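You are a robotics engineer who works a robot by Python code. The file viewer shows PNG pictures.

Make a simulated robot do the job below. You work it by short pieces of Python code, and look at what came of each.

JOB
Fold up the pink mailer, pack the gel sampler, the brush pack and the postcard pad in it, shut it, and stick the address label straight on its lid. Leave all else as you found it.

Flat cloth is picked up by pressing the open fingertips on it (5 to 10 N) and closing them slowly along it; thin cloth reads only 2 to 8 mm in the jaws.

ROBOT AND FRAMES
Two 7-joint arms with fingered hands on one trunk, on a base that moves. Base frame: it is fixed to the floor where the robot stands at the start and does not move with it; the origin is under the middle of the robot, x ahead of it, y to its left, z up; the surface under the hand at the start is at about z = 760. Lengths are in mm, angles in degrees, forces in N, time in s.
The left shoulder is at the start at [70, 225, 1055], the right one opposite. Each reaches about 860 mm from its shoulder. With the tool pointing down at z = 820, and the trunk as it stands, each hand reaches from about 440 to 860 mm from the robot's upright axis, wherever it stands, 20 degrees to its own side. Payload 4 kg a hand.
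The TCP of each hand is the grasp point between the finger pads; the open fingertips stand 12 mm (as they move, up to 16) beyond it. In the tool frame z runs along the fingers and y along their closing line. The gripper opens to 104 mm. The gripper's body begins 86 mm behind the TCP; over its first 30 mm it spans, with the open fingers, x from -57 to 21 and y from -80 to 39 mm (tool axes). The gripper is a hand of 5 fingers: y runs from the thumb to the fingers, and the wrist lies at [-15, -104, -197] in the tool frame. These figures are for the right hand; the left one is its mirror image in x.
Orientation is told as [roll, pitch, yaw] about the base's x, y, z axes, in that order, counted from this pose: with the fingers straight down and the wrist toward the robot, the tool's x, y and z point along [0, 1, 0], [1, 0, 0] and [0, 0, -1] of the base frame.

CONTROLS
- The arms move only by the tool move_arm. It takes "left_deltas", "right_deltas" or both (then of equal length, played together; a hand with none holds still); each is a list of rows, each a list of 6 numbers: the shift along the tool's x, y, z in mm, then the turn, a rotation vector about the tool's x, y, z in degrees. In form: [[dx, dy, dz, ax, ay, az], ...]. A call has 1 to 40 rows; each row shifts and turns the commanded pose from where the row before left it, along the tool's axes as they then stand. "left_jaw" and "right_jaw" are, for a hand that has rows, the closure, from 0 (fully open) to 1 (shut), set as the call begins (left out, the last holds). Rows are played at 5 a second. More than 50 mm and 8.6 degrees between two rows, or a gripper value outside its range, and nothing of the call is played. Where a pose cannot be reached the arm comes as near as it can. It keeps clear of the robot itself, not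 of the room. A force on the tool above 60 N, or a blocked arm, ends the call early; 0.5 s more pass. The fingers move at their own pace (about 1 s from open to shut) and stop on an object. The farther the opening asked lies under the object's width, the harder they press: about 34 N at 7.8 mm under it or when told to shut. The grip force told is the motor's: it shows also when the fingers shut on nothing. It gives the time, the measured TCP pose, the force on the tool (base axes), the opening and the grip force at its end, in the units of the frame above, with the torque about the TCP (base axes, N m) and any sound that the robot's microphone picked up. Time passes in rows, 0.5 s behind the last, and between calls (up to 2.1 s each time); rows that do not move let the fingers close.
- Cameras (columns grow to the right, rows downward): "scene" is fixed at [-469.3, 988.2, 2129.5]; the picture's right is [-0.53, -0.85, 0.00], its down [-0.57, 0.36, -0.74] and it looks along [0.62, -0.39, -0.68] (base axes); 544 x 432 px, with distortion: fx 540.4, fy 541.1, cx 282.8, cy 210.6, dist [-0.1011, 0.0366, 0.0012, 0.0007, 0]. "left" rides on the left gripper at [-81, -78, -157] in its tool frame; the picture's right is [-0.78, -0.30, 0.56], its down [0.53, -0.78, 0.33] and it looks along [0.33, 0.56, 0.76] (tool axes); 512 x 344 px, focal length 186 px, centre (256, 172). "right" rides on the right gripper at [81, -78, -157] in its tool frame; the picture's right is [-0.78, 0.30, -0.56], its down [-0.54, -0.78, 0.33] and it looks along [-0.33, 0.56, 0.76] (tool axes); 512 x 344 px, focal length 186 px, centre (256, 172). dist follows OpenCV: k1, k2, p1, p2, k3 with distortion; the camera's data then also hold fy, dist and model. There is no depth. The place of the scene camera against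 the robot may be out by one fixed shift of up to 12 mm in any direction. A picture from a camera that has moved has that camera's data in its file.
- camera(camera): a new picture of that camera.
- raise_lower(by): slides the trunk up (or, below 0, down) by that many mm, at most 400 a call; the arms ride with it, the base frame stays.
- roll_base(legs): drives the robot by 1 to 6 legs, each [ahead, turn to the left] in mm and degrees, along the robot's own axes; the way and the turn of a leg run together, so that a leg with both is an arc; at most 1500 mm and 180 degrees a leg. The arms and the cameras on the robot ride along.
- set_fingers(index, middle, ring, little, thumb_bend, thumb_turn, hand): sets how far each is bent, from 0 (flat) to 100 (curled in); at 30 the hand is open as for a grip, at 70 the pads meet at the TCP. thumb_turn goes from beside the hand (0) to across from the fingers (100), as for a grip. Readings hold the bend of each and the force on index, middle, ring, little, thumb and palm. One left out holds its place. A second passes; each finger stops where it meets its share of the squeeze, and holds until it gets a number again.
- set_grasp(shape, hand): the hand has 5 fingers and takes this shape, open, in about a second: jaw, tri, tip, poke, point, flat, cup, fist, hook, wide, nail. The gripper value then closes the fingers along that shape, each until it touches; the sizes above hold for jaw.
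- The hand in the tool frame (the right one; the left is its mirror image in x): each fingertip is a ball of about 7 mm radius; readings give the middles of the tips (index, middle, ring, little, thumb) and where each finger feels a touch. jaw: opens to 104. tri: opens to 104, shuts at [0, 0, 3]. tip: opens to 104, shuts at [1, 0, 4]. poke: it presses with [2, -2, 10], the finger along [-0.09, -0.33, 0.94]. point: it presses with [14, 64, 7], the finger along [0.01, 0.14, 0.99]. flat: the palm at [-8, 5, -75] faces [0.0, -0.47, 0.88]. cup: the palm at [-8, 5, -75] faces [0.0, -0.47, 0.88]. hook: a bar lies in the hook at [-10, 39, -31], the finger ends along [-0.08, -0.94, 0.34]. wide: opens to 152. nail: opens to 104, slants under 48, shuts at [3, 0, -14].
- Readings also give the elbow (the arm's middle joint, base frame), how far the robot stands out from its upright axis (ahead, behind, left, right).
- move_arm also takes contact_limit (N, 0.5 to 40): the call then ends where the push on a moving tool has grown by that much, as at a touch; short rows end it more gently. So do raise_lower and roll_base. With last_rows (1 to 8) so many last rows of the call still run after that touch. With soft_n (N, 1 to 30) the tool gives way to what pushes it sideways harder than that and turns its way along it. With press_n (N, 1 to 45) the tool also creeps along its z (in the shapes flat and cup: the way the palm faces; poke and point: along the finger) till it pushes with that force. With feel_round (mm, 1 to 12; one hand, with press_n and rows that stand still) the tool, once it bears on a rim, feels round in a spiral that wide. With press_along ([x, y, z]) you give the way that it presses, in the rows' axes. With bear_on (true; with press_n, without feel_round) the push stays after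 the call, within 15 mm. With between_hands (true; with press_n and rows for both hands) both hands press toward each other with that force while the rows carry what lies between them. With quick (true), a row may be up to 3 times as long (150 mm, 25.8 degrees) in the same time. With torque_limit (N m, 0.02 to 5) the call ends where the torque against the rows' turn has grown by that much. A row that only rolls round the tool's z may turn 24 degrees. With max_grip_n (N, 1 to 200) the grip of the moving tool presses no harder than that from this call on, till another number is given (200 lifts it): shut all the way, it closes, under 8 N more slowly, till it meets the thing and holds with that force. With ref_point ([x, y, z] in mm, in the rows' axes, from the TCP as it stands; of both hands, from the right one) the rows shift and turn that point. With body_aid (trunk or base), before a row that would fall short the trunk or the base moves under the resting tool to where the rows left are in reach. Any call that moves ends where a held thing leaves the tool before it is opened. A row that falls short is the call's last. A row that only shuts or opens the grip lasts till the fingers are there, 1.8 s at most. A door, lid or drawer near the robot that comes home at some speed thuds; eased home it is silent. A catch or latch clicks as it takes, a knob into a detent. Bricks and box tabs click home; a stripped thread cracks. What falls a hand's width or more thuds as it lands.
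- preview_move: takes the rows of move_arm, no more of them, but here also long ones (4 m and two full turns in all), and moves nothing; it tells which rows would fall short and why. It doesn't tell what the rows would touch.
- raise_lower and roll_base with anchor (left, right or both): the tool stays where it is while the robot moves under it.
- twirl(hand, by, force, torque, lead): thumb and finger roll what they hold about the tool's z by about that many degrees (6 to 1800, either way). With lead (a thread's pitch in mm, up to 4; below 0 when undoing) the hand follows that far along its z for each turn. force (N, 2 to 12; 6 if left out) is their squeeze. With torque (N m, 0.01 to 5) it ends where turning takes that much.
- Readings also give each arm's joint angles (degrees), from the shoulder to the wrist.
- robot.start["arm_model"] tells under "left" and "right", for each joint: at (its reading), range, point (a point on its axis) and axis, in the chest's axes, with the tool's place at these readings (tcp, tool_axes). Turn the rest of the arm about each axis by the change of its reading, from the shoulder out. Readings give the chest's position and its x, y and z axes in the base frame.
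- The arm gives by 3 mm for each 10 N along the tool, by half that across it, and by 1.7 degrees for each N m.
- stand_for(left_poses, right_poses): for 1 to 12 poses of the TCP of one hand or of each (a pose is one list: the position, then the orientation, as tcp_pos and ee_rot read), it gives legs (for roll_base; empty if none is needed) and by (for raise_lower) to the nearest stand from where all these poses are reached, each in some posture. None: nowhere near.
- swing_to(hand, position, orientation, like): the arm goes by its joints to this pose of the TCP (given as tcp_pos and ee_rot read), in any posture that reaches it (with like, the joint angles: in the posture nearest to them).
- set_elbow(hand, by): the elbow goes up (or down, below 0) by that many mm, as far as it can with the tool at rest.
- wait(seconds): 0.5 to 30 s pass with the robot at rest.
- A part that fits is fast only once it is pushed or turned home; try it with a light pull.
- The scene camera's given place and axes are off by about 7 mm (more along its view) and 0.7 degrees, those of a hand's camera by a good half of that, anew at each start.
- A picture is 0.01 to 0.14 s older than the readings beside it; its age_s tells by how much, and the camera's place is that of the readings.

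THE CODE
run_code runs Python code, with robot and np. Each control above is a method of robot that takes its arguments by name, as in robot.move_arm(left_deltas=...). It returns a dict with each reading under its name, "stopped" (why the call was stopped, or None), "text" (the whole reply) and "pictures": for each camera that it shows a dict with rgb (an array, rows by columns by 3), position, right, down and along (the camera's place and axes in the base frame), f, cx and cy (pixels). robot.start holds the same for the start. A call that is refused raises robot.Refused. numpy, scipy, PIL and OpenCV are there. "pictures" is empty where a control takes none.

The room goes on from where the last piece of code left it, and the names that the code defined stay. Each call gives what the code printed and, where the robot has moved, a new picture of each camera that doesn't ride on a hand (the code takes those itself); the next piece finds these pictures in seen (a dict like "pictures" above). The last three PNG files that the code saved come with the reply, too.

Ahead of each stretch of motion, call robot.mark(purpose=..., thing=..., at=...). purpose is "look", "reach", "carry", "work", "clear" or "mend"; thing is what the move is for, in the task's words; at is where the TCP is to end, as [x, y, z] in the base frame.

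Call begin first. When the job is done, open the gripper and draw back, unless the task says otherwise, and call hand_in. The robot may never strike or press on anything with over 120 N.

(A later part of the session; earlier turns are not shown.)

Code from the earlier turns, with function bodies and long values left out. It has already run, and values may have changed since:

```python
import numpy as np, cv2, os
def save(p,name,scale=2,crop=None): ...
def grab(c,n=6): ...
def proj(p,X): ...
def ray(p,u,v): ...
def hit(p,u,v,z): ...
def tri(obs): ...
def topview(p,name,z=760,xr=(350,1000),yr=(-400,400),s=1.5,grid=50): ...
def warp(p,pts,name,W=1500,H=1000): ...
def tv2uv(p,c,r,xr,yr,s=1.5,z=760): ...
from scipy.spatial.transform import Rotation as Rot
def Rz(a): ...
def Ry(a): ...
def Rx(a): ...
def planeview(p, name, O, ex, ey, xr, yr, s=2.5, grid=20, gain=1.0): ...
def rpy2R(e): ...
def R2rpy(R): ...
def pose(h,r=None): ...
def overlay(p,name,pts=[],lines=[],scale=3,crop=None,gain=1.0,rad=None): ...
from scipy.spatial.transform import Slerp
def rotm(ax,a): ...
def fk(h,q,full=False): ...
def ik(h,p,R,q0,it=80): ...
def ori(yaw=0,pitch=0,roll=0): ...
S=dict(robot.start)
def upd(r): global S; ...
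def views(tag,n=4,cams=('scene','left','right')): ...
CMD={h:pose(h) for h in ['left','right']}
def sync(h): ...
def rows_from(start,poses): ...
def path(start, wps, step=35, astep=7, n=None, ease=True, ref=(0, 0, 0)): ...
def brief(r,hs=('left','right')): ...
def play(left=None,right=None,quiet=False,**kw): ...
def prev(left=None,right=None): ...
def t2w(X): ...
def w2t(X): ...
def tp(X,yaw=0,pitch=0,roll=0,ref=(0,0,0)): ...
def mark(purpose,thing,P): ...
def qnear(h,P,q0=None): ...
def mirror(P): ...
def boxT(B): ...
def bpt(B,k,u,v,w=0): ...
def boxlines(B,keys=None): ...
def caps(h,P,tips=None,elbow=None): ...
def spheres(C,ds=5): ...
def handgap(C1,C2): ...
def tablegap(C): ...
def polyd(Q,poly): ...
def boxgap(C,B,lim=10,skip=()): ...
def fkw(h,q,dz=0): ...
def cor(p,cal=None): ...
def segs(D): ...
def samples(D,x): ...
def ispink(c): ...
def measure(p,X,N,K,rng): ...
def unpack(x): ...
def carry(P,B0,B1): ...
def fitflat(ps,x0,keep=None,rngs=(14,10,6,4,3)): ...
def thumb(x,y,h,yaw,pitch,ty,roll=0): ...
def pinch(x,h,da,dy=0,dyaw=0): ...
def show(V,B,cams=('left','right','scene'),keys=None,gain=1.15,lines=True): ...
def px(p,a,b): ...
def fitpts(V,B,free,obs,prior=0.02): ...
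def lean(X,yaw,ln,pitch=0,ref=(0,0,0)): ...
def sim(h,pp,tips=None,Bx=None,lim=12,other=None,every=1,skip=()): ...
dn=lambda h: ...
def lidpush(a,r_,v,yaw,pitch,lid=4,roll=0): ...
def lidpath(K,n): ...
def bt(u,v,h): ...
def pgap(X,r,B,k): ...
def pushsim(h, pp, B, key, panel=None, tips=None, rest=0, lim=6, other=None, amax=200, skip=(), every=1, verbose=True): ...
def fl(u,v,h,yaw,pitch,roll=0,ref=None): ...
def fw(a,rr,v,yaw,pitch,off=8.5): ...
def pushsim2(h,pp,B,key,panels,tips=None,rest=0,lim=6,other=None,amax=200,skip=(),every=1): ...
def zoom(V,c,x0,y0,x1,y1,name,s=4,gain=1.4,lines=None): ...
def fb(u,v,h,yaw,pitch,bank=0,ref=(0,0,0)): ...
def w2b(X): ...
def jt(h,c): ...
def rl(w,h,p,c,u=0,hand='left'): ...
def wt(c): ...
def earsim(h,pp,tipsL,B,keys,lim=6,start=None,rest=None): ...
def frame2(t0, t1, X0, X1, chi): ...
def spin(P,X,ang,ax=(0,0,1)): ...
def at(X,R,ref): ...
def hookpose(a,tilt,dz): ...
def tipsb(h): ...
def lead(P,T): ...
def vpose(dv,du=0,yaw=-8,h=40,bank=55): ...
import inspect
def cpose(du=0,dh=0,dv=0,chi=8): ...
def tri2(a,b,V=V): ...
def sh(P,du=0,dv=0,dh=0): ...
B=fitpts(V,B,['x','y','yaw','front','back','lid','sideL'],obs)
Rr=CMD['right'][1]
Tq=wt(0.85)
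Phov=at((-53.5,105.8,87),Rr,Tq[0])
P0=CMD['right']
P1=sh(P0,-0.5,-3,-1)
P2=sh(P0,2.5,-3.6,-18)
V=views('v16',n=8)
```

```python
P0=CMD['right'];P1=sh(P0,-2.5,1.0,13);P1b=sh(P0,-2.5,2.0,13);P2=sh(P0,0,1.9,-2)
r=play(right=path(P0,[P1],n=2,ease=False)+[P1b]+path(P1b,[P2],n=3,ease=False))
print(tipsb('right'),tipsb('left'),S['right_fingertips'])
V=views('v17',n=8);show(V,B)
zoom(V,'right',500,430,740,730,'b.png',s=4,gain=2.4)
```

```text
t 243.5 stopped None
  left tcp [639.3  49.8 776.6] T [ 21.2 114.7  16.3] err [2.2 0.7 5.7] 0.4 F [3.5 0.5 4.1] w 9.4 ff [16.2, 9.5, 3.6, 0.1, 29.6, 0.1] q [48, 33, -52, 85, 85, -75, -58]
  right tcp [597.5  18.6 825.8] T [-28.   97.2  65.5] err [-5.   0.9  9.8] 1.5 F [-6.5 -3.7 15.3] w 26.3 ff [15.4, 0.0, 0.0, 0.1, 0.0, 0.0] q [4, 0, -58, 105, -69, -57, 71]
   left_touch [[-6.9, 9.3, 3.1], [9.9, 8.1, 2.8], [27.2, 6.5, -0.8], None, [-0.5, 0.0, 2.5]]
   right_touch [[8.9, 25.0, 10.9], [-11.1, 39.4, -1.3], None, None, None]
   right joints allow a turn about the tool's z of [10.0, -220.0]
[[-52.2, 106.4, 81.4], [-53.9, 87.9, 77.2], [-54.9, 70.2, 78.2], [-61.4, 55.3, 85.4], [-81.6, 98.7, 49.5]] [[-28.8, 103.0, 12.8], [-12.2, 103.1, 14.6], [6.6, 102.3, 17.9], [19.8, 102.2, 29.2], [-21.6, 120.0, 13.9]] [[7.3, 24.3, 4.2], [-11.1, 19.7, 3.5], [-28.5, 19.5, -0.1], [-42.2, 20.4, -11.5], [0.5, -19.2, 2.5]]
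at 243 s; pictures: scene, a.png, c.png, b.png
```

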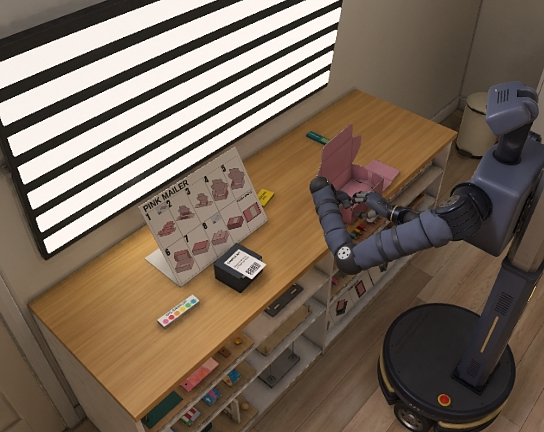

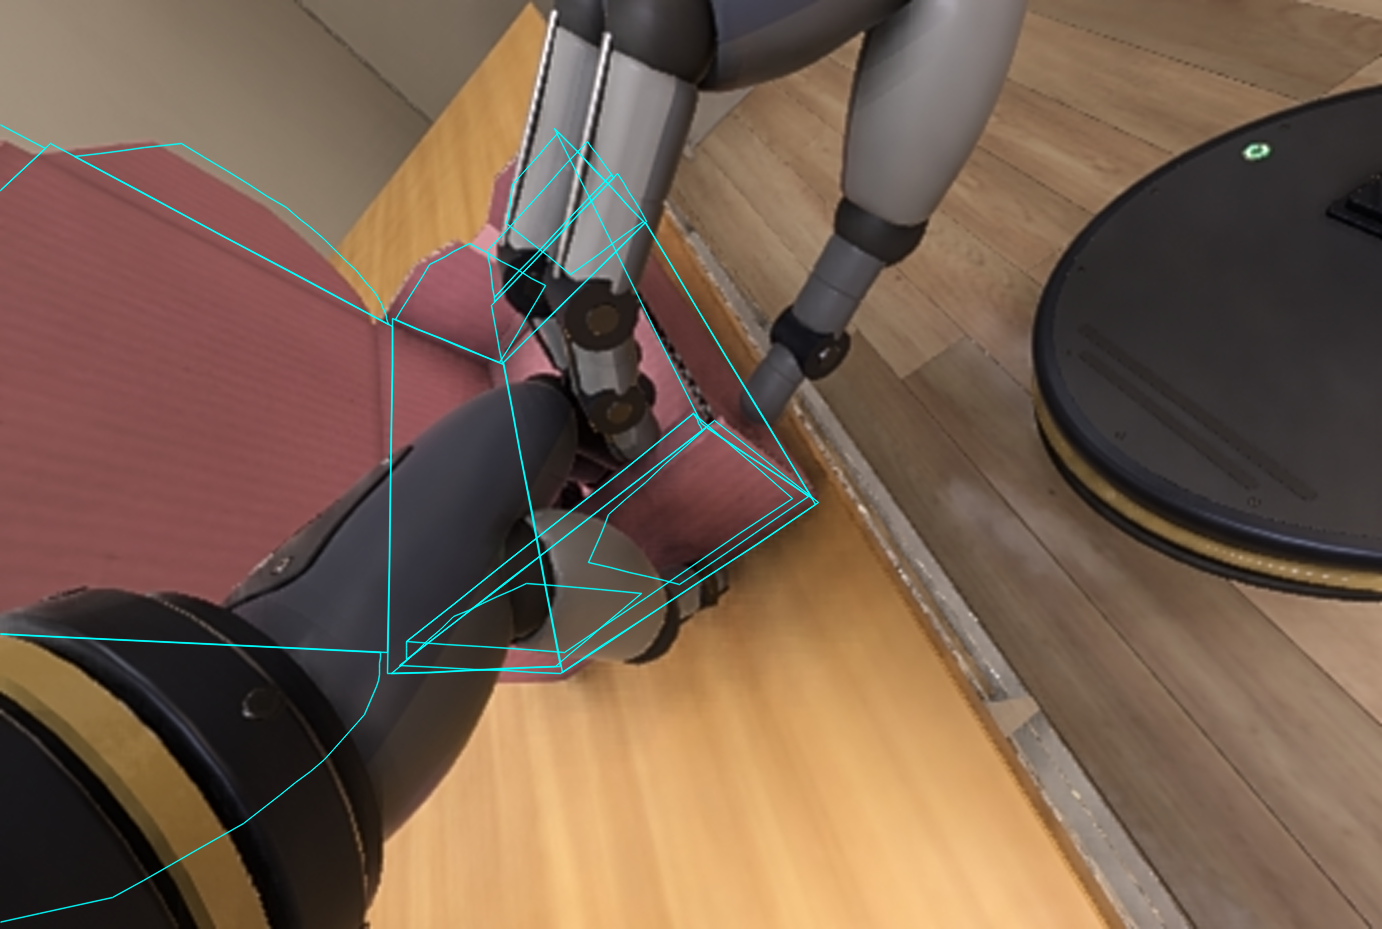

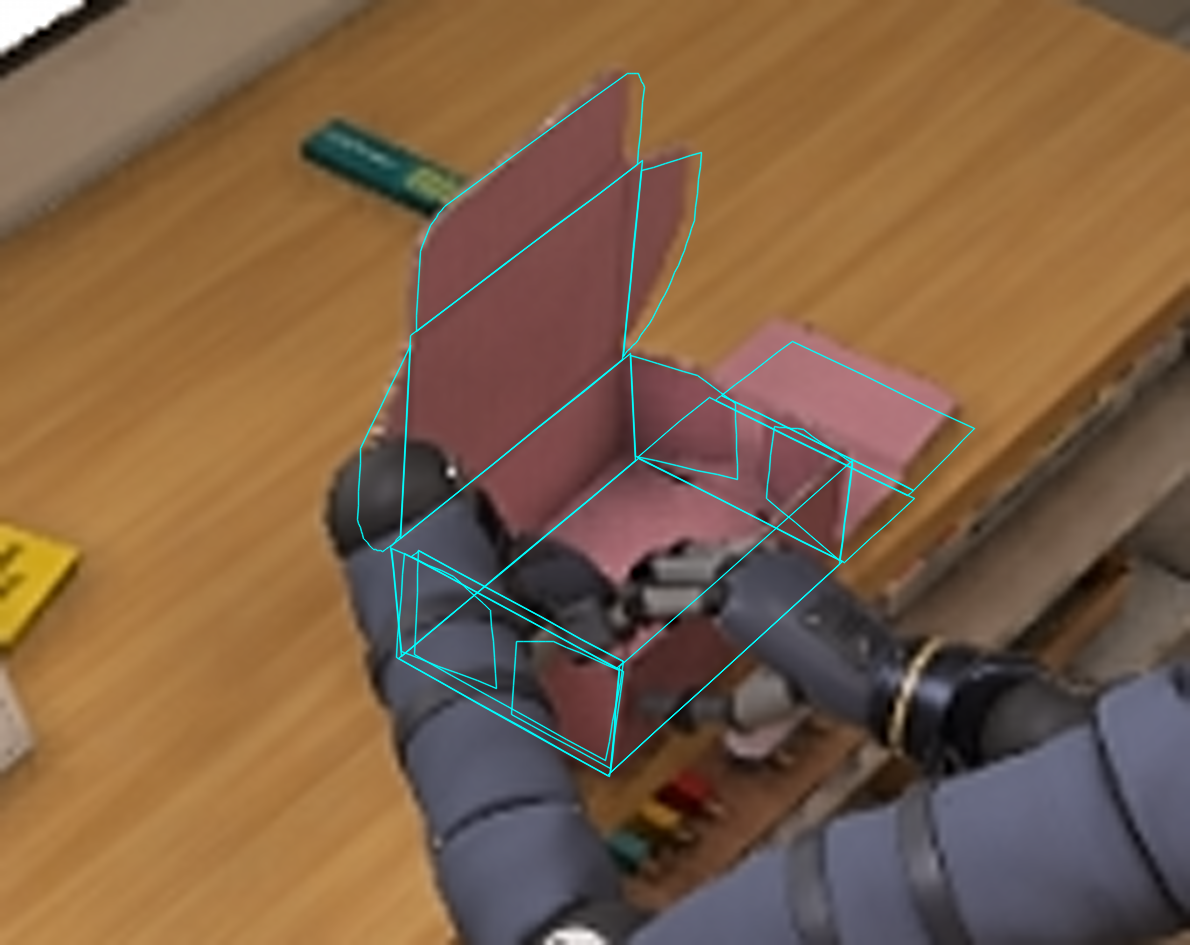

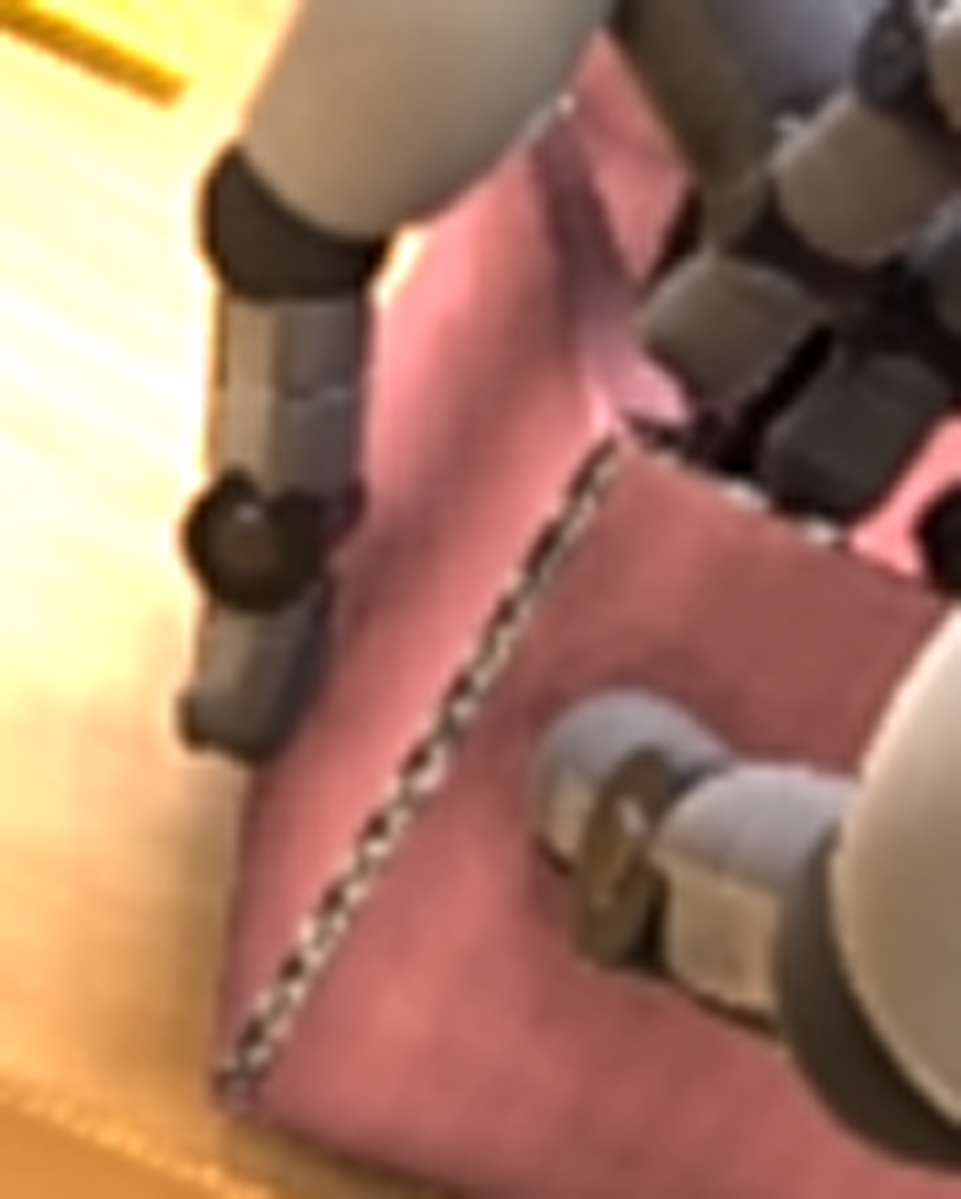

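```python
show(V,B,lines=False)
obs=[('left','back',141.4,-109.8,380,319),('left','base',69,-109.8,490,362),('left','base',-70.3,112.7,815,497),('left','sideL',-70.3,186,712,416),('right','base',-70.3,112.7,558,708),('right','sideL',-70.3,186,653,540),
('left','lid',275.5,-102,5,141),('left','wingR',248,-165,160,146),
('scene','back',141.4,-109.8,622,352),('scene','base',69,-109.8,620,452),('scene','front',-142.4,-109.8,836,458),('scene','innerR',63,-263.5,775,319),('scene','wingR',248,-165,686,148)]
B=fitpts(V,B,['x','y','yaw','front','back','lid','sideL'],obs)
print(boxgap(caps('left',pose('left'),None,S['left_elbow']),B,25,skip=('base','earFL','earBL','sideL','spineL','innerL','front')))
CR=caps('right',pose('right'),None,S['right_elbow'])
TL=jt('left',0.3)
Ph=fb(78,101,52,-35,0,-42,ref=TL[0]);Ph1=sh(Ph,13,0,0);Ph2=sh(Ph,12,30,-2)
L0=CMD['left'];sl=Slerp([0,1],Rot.from_matrix([L0[1],Ph[1]]))
W=[sh(L0,3,-2,45),sh(L0,4,4,86),(t2w(bt(-16,160,100)),sl(0.15).as_matrix()),(t2w(bt(-10,195,68)),sl(0.55).as_matrix()),(t2w(bt(22,185,52)),sl(0.9).as_matrix()),Ph2,Ph1]
pp=path(L0,W,step=35,astep=7.5);print(len(pp))
sim('left',pp[:5],jt('left',0.55),dict(B,rollL=160),lim=8,other=CR)
sim('left',pp[5:],TL,dict(B,rollL=150),lim=10,other=CR)
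prev(left=pp)
show(V,B)
```

```text
{'x': 47.5, 'y': -1.1, 'yaw': 2.6, 'front': 93.8, 'back': 86.4, 'lid': 3.3, 'sideL': 88.9} res [3.6, 0.9, 2.2, 4.3, -0.3, -0.7, 0.6, 0.4, 0.1, -1.5, 2.3, -0.4, 14.5, 1.2, 5.5, 0.5, 0.5, 0.1, 0.2, 0.5, 0.3, -1.3, -0.7, 1.9, 1.3, 0.4]
wingL/flange:17.2
16
0 [ 20 113  23] [ 49  33 -54  85  86 -75 -56] e0 tab 12.2 f1 innerL/f0:-7.9 innerL/f1:-7.1 innerL/f2:-3.3 innerL/f3:3.2 hands 6.5 f0p f1
1 [ 22 112  49] [ 52  34 -54  87  88 -77 -54] e0 tab 37.9 f1 innerL/f0:1.6 innerL/f1:3 innerL/f2:6.8 hands 9.5 f0p f2
2 [ 22 115  86] [ 55  35 -54  89  90 -79 -51] e0 tab 75 f1  hands 12.3 f0 f1
3 [ 23 128  98] [ 57  37 -54  89  93 -79 -49] e0 tab 87.4 f1  hands 16.7 f0 f0
4 [ 24 157 100] [ 56  41 -53  88  97 -78 -48] e0 tab 88.7 thumb  hands 26.1 f0 f0
0 [ 26 170  97] [ 51  41 -46  86  96 -80 -45] e0 tab 84.1 thumb wingL/palm:0.7 wingL/f3p:5.9 hands 31.3 f0 f0
1 [ 27 181  88] [ 50  42 -46  84  98 -78 -42] e0 tab 75.1 thumb wingL/f3p:-1.5 wingL/f3:1.2 wingL/palm:7 hands 39.9 f0 f0
2 [ 28 189  78] [ 48  43 -45  82 100 -76 -39] e0 tab 64.5 thumb wingL/f3p:7.1 wingL/f3:9.4 hands 48.8 f0 f0
3 [ 29 193  70] [ 46  44 -45  81 101 -74 -35] e0 tab 55.8 thumb  hands 56.6 f0 f0
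4 [ 30 193  64] [ 45  44 -44  80 102 -72 -31] e0 tab 48.7 f2  hands 63.2 f0 f0
5 [ 37 192  59] [ 44  43 -43  79 102 -70 -27] e0 tab 41.6 f2  hands 73 f0 f0
6 [ 48 189  55] [ 43  42 -42  76 102 -69 -22] e0 tab 35 f2  hands 85.8 f0 f0
7 [ 62 184  52] [ 43  40 -41  73 102 -68 -18] e0 tab 28.8 f2  hands 101.1 f0 f0
8 [ 93 168  49] [ 46  35 -42  65 100 -67 -15] e0 tab 23.5 f2  hands 98.3 thumb f0
9 [102 148  49] [ 47  32 -42  64  98 -66 -13] e0 tab 23.4 f2  hands 89.3 thumb f0
10 [101 133  50] [ 47  31 -42  65  96 -65 -11] e0 tab 24.7 f2 back/f0:9.5 hands 79.1 thumb f0
preview 16 rows: every row is in reach
left fingertips at the last pose, as now bent (base frame): [[721.0, 81.0, 815.0], [723.0, 93.0, 805.0], [726.0, 108.0, 795.0], [731.0, 126.0, 794.0], [705.0, 90.0, 812.0]]
at 243 s; pictures: scene, a.png, b.png, c.png
```

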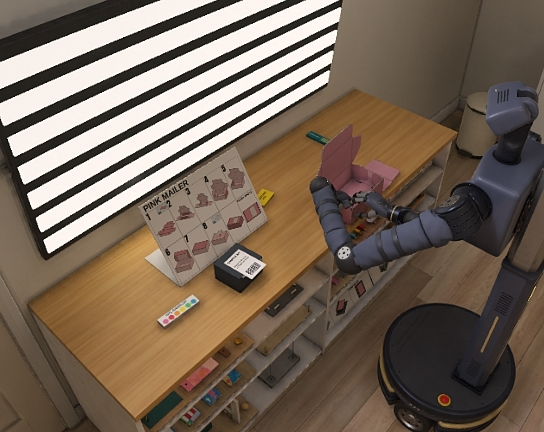

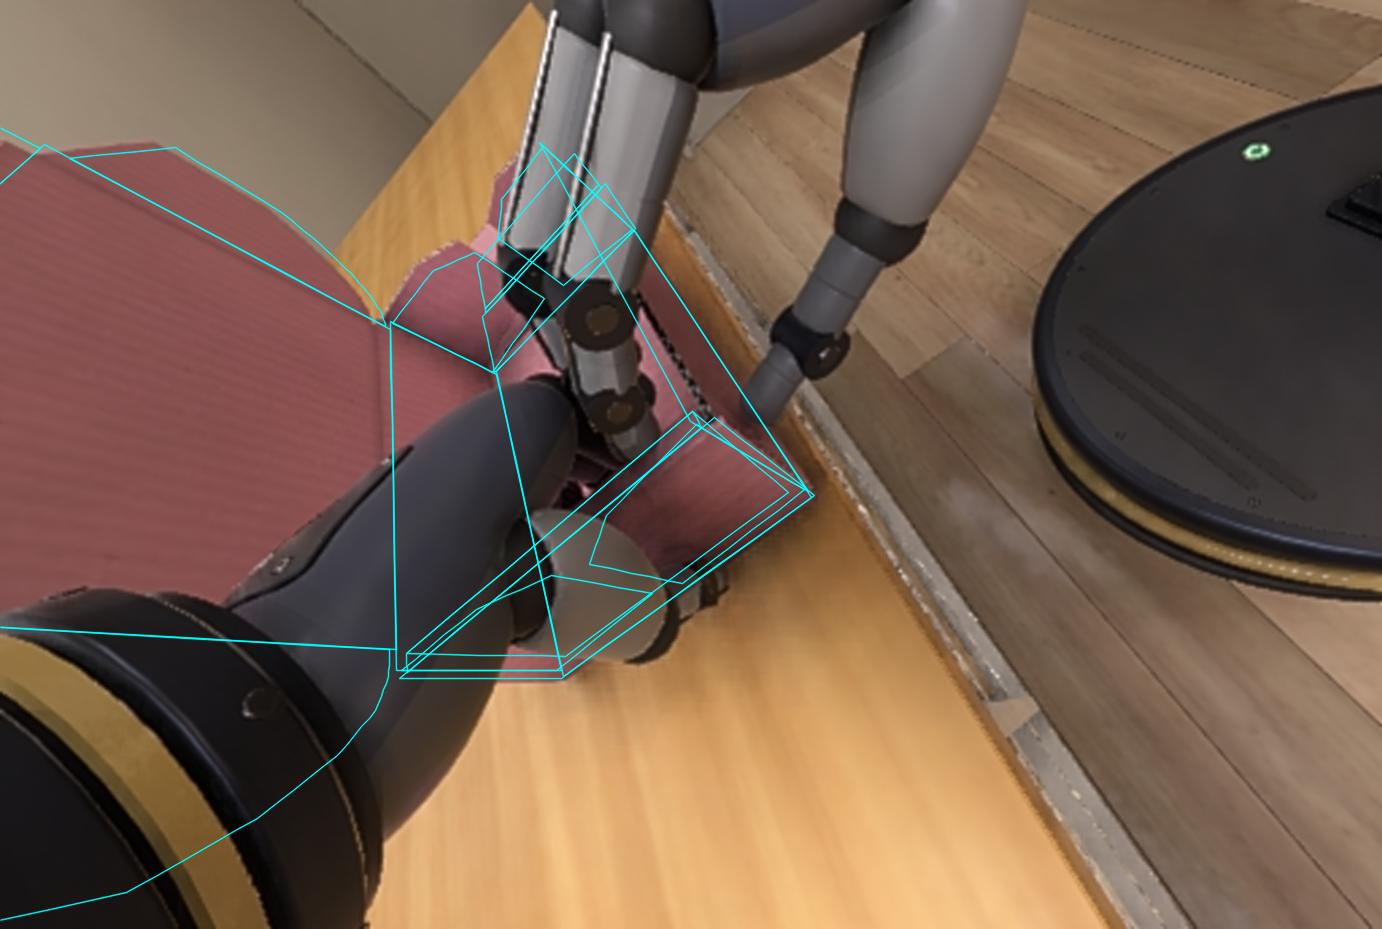

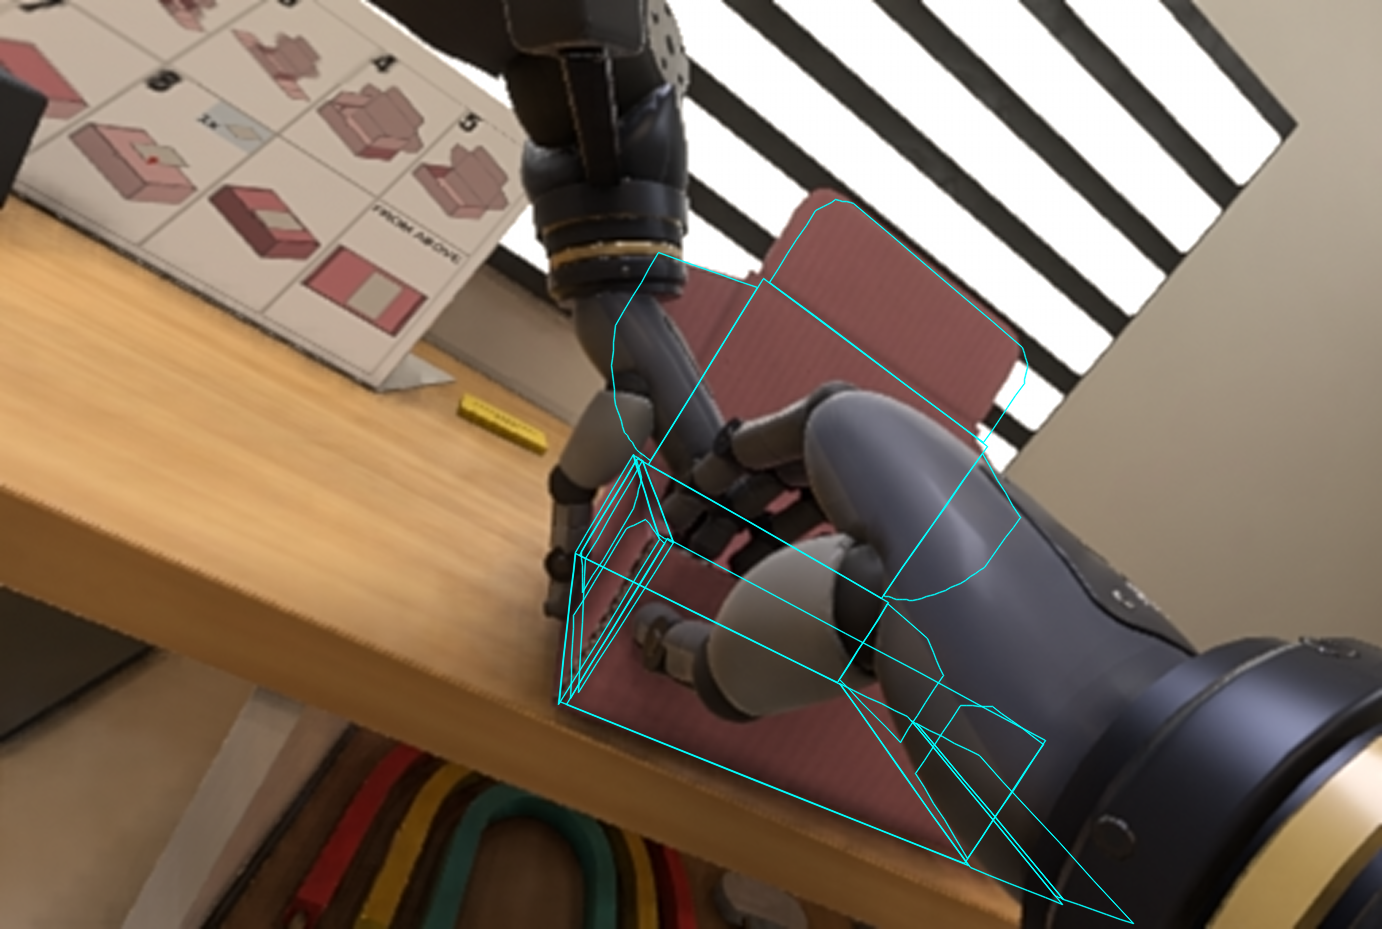

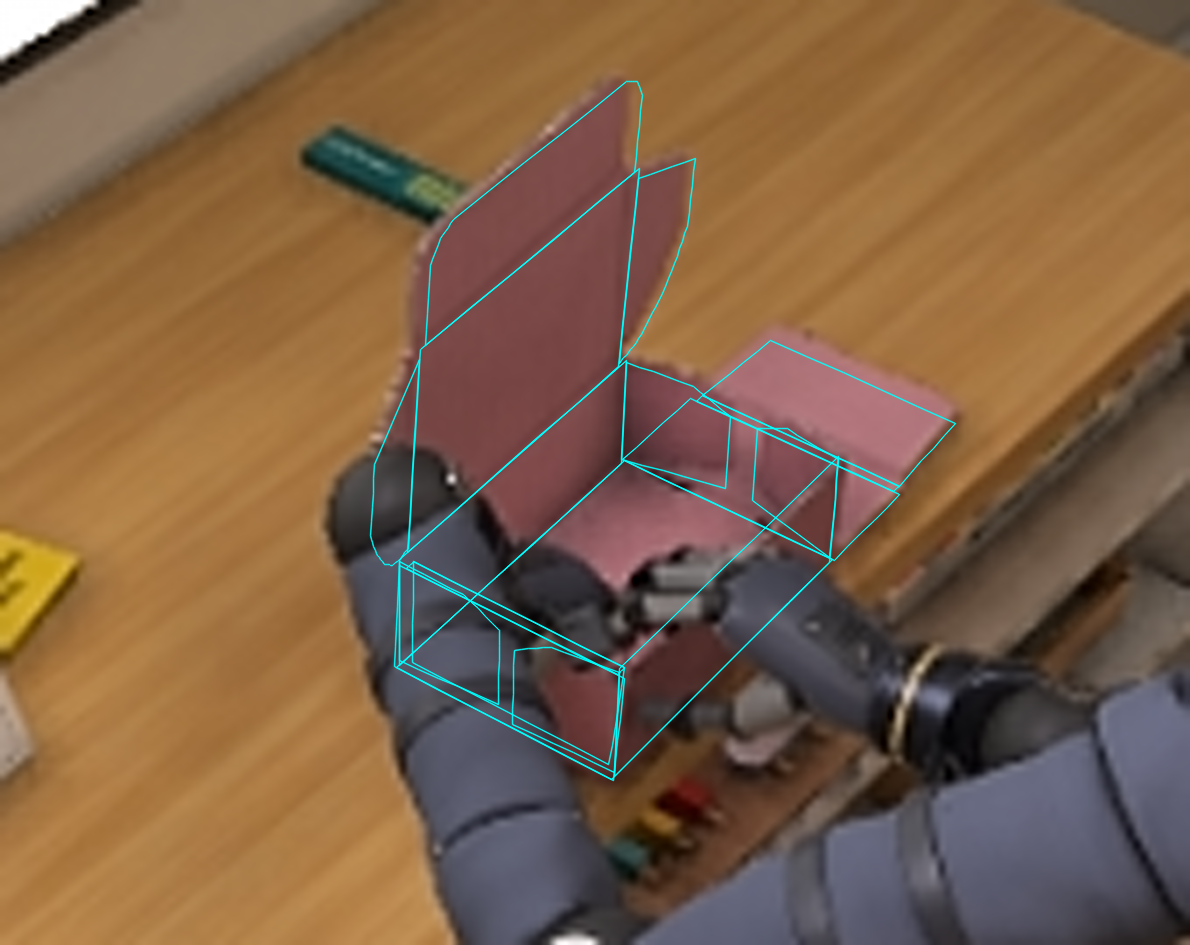

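```python
B=dict(B,back=83,lid=5,front=90,sideL=90,x=46.5,y=-0.5)
Ph=fb(78,101,52,-35,0,-42,ref=TL[0]);Ph1=sh(Ph,13,0,0);Ph2=sh(Ph,13,30,-2)
L0=CMD['left'];sl=Slerp([0,1],Rot.from_matrix([L0[1],Ph[1]]))
La=sh(L0,2,0,7);Lb=sh(L0,4,-3,45)
W=[sh(L0,4,4,86),(t2w(bt(-19,165,100)),sl(0.08).as_matrix()),(t2w(bt(-16,203,68)),sl(0.5).as_matrix()),(t2w(bt(20,188,52)),sl(0.9).as_matrix()),Ph2]
mark('reach','pink mailer: back wall at the left corner',Ph2)
r=play(left=[La,La,sh(La,1,-1,12),Lb],left_jaw=0.55)
print(tipsb('right'))
pp=path(CMD['left'],W,step=35,astep=7.5);print(len(pp))
V=views('v18',n=6);show(V,B,lines=False)
sim('left',pp[:3],jt('left',0.55),dict(B,rollL=140),lim=8,other=CR)
sim('left',pp[3:],TL,dict(B,rollL=140),lim=10,other=CR)
```

```text
t 245.5 stopped None
  left tcp [641.7  46.9 819. ] T [ 22.6 111.2  58.7] err [-0.5  0.   3.1] 0.2 F [ 0.  -0.5 -0.4] w 47.3 ff [0.0, 0.0, 0.0, 0.0, 0.0, 0.1] q [51, 33, -51, 88, 86, -79, -53]
  right tcp [601.5  18.3 827.6] T [-24.3  95.8  67.3] err [-1.3 -0.5 11.6] 1.9 F [ 0.4 -0.2 19. ] w 23.3 ff [19.3, 0.1, 0.0, 0.1, 0.9, 0.1] q [5, 0, -58, 105, -69, -57, 71]
   right_touch [[9.6, 20.8, 10.5], None, None, None, [-0.4, -15.0, 8.4]]
   left joints allow a turn about the tool's z of [130.0, -130.0]
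   heard click, click
[[-49.7, 106.3, 79.1], [-50.7, 88.3, 76.7], [-51.7, 70.8, 80.0], [-58.8, 56.0, 87.1], [-76.7, 100.1, 50.3]]
15
0 [ 23 112  73] [ 53  34 -52  88  88 -79 -52] e0 tab 61.3 f1 innerL/f0:3.5 innerL/f1:4.4 hands 13.1 f0 f1
1 [ 23 117  95] [ 56  35 -53  90  91 -80 -50] e0 tab 84 f1  hands 15.5 f0 f1
2 [ 21 144  99] [ 56  39 -53  90  94 -80 -50] e0 tab 88.3 f1  hands 15.3 f0 f0
0 [ 20 169 100] [ 52  41 -48  89  95 -82 -50] e0 tab 88.3 thumb  hands 22.3 f0 f0
1 [ 20 181  95] [ 52  43 -48  87  98 -80 -47] e0 tab 82.3 thumb  hands 31.7 f0 f0
2 [ 21 191  86] [ 50  44 -47  86 100 -78 -45] e0 tab 73.1 thumb  hands 40.7 f0 f0
3 [ 21 198  77] [ 48  45 -47  84 101 -76 -42] e0 tab 63.4 thumb  hands 49.1 f0 f0
4 [ 21 201  69] [ 47  46 -46  83 103 -74 -38] e0 tab 55.6 thumb  hands 55.6 f0 f0
5 [ 23 201  65] [ 45  46 -45  82 103 -72 -34] e0 tab 50.5 f2  hands 60.6 f0 f0
6 [ 28 199  61] [ 44  45 -44  81 104 -71 -30] e0 tab 44.3 f2  hands 67.7 f0 f0
7 [ 37 196  57] [ 43  44 -44  79 104 -69 -25] e0 tab 38.4 f2  hands 77.4 f0 f0
8 [ 49 192  54] [ 43  43 -43  76 103 -68 -21] e0 tab 32.8 f2  hands 89.5 f0 f0
9 [ 64 185  51] [ 43  40 -42  73 102 -67 -17] e0 tab 27.7 f2  hands 102 thumb f0
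10 [ 86 171  49] [ 45  36 -42  68 101 -66 -15] e0 tab 24.3 f2  hands 97.5 thumb f0
11 [ 98 163  48] [ 47  34 -42  65  99 -67 -14] e0 tab 22.7 f2  hands 97.5 thumb f0
at 246 s; pictures: scene, a.png, b.png, c.png
```

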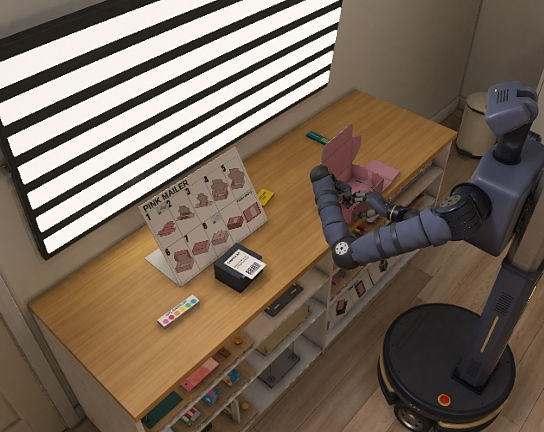

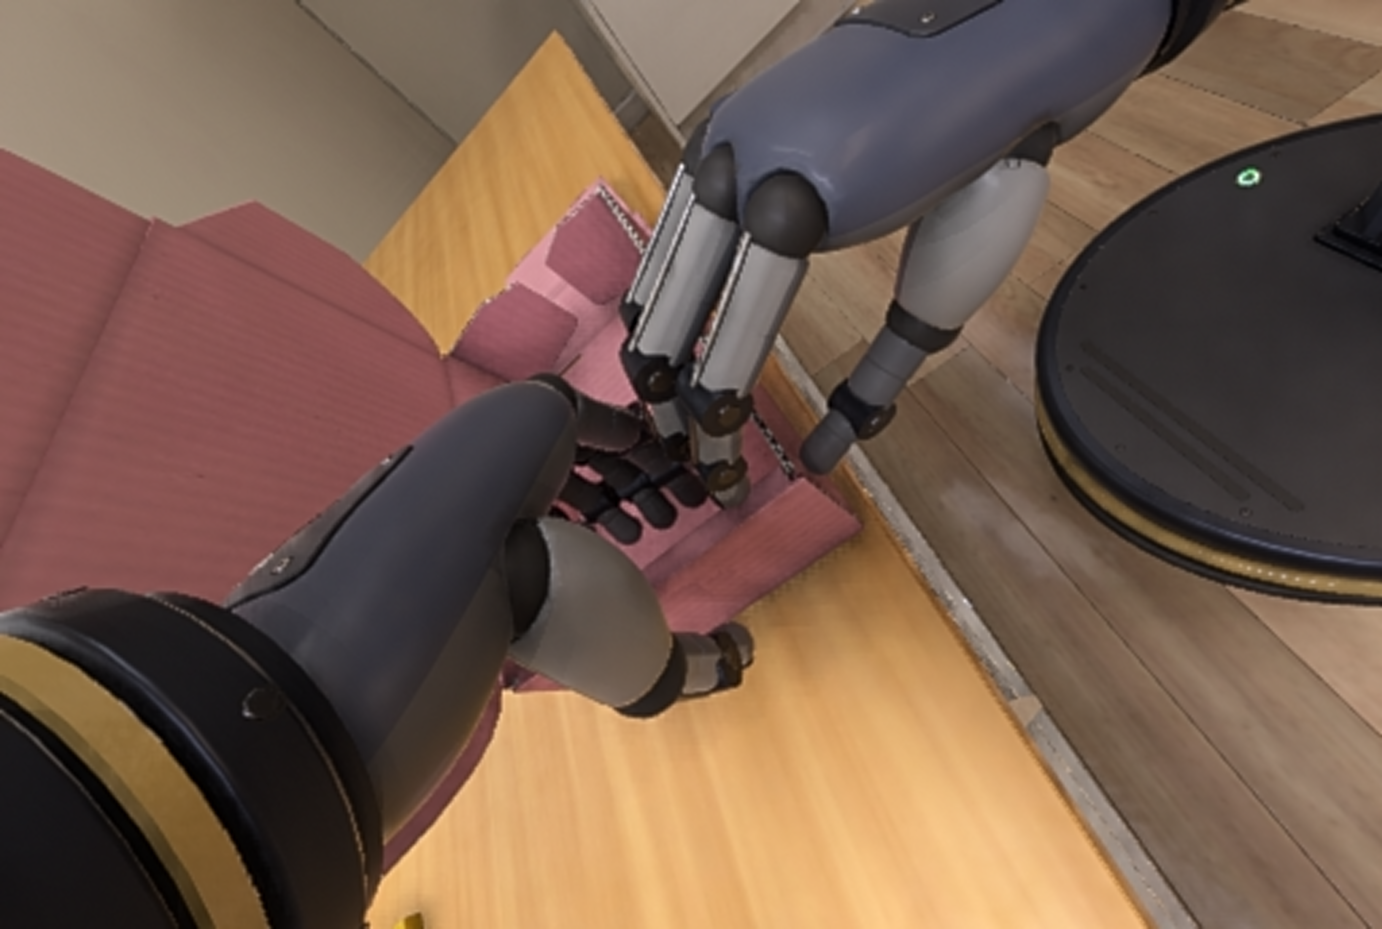

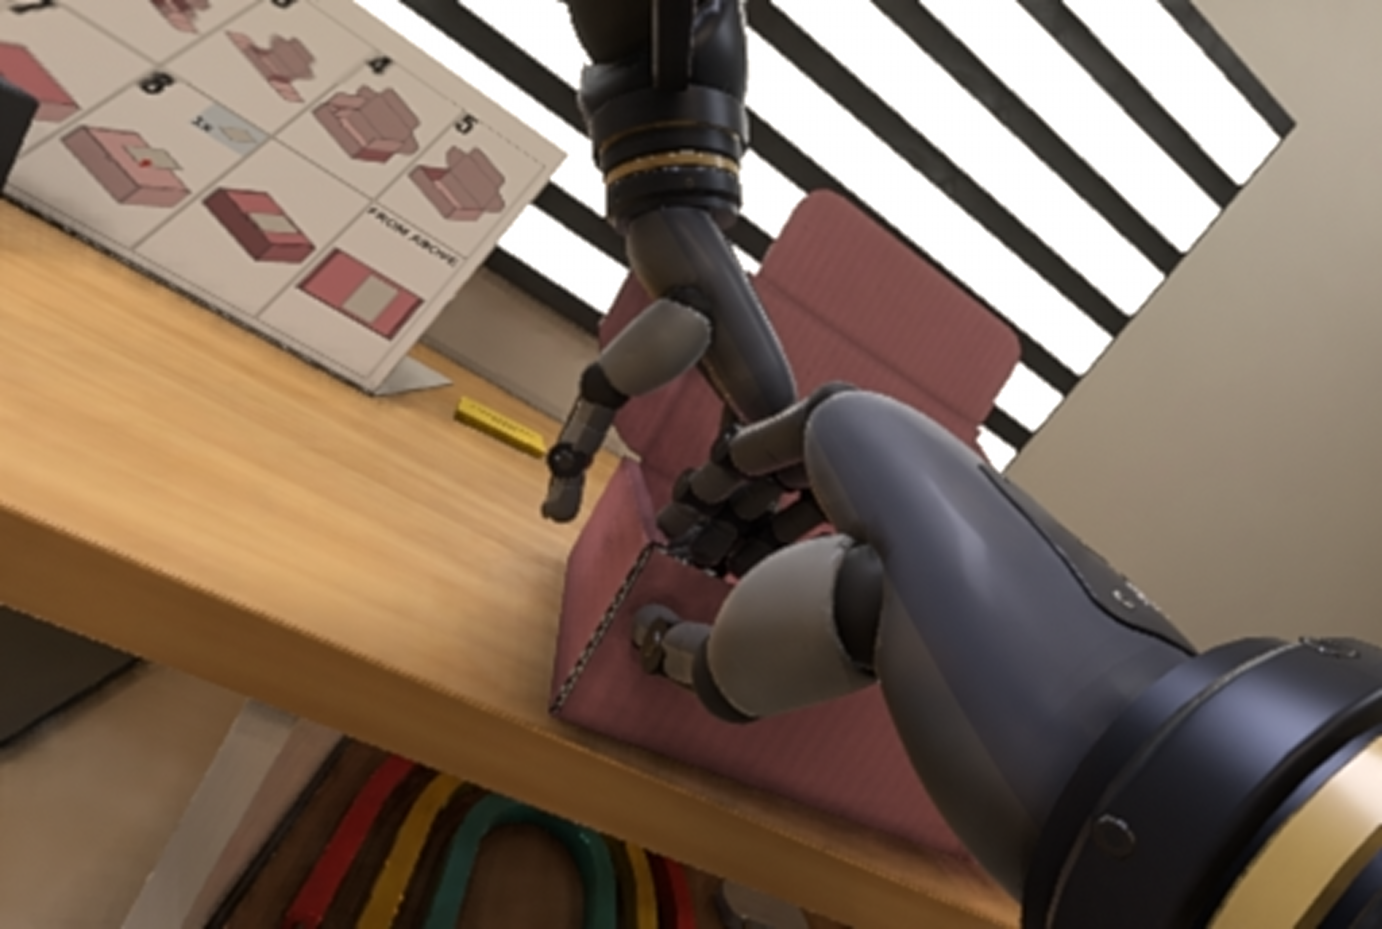

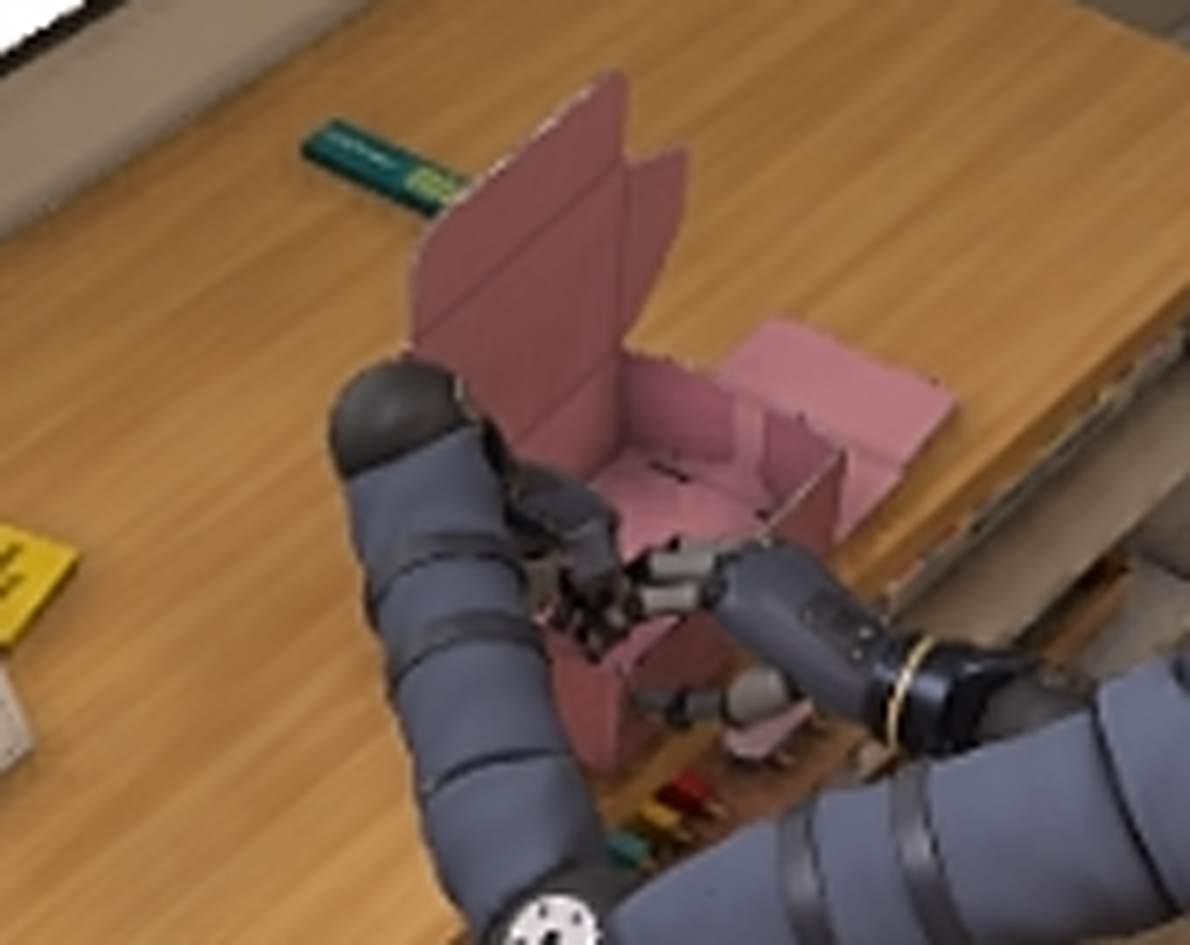

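```python
obs=[('left','back',141.4,-109.8,448,355),('left','base',-70.3,112.7,863,524),('left','sideL',-70.3,186,803,478),('right','base',-70.3,112.7,552,712),('right','sideL',-70.3,186,650,545),
('left','lid',275.5,-102,153,219),('left','wingR',248,-165,252,202),('left','front',-142.4,-109.8,598,187),('right','lid',275.5,102,755,270),('right','wingL',248,165,636,272),
('scene','back',141.4,-109.8,622,352),('scene','base',69,-109.8,620,452),('scene','front',-142.4,-109.8,845,450),('scene','innerR',63,-263.5,775,317),('scene','wingR',248,-165,688,148),('scene','innerR',-63,-263.5,960,402)]
B=fitpts(V,dict(B,rollL=180,earBR=80,earFR=73),['x','y','yaw','roll','front','back','lid','sideL','wingL','wingR'],obs)
show(V,B)
```

```text
{'x': 48.0, 'y': -1.3, 'yaw': 2.8, 'roll': -2.0, 'front': 90.0, 'back': 86.9, 'lid': 2.3, 'sideL': 89.5, 'wingL': -20.9, 'wingR': -1.1} res [0.1, -0.2, -0.3, 0.5, -0.6, 0.1, -0.1, 4.1, -0.8, 4.0, 3.8, 0.3, 0.6, 0.3, 0.4, 0.2, -2.5, 3.5, 0.4, -0.3, 0.2, -0.4, 0.1, -0.3, -0.2, -0.3, -0.8, 0.4, -0.1, -0.3, -0.7, 0.0]
at 246 s; pictures: a.png, b.png, c.png
```

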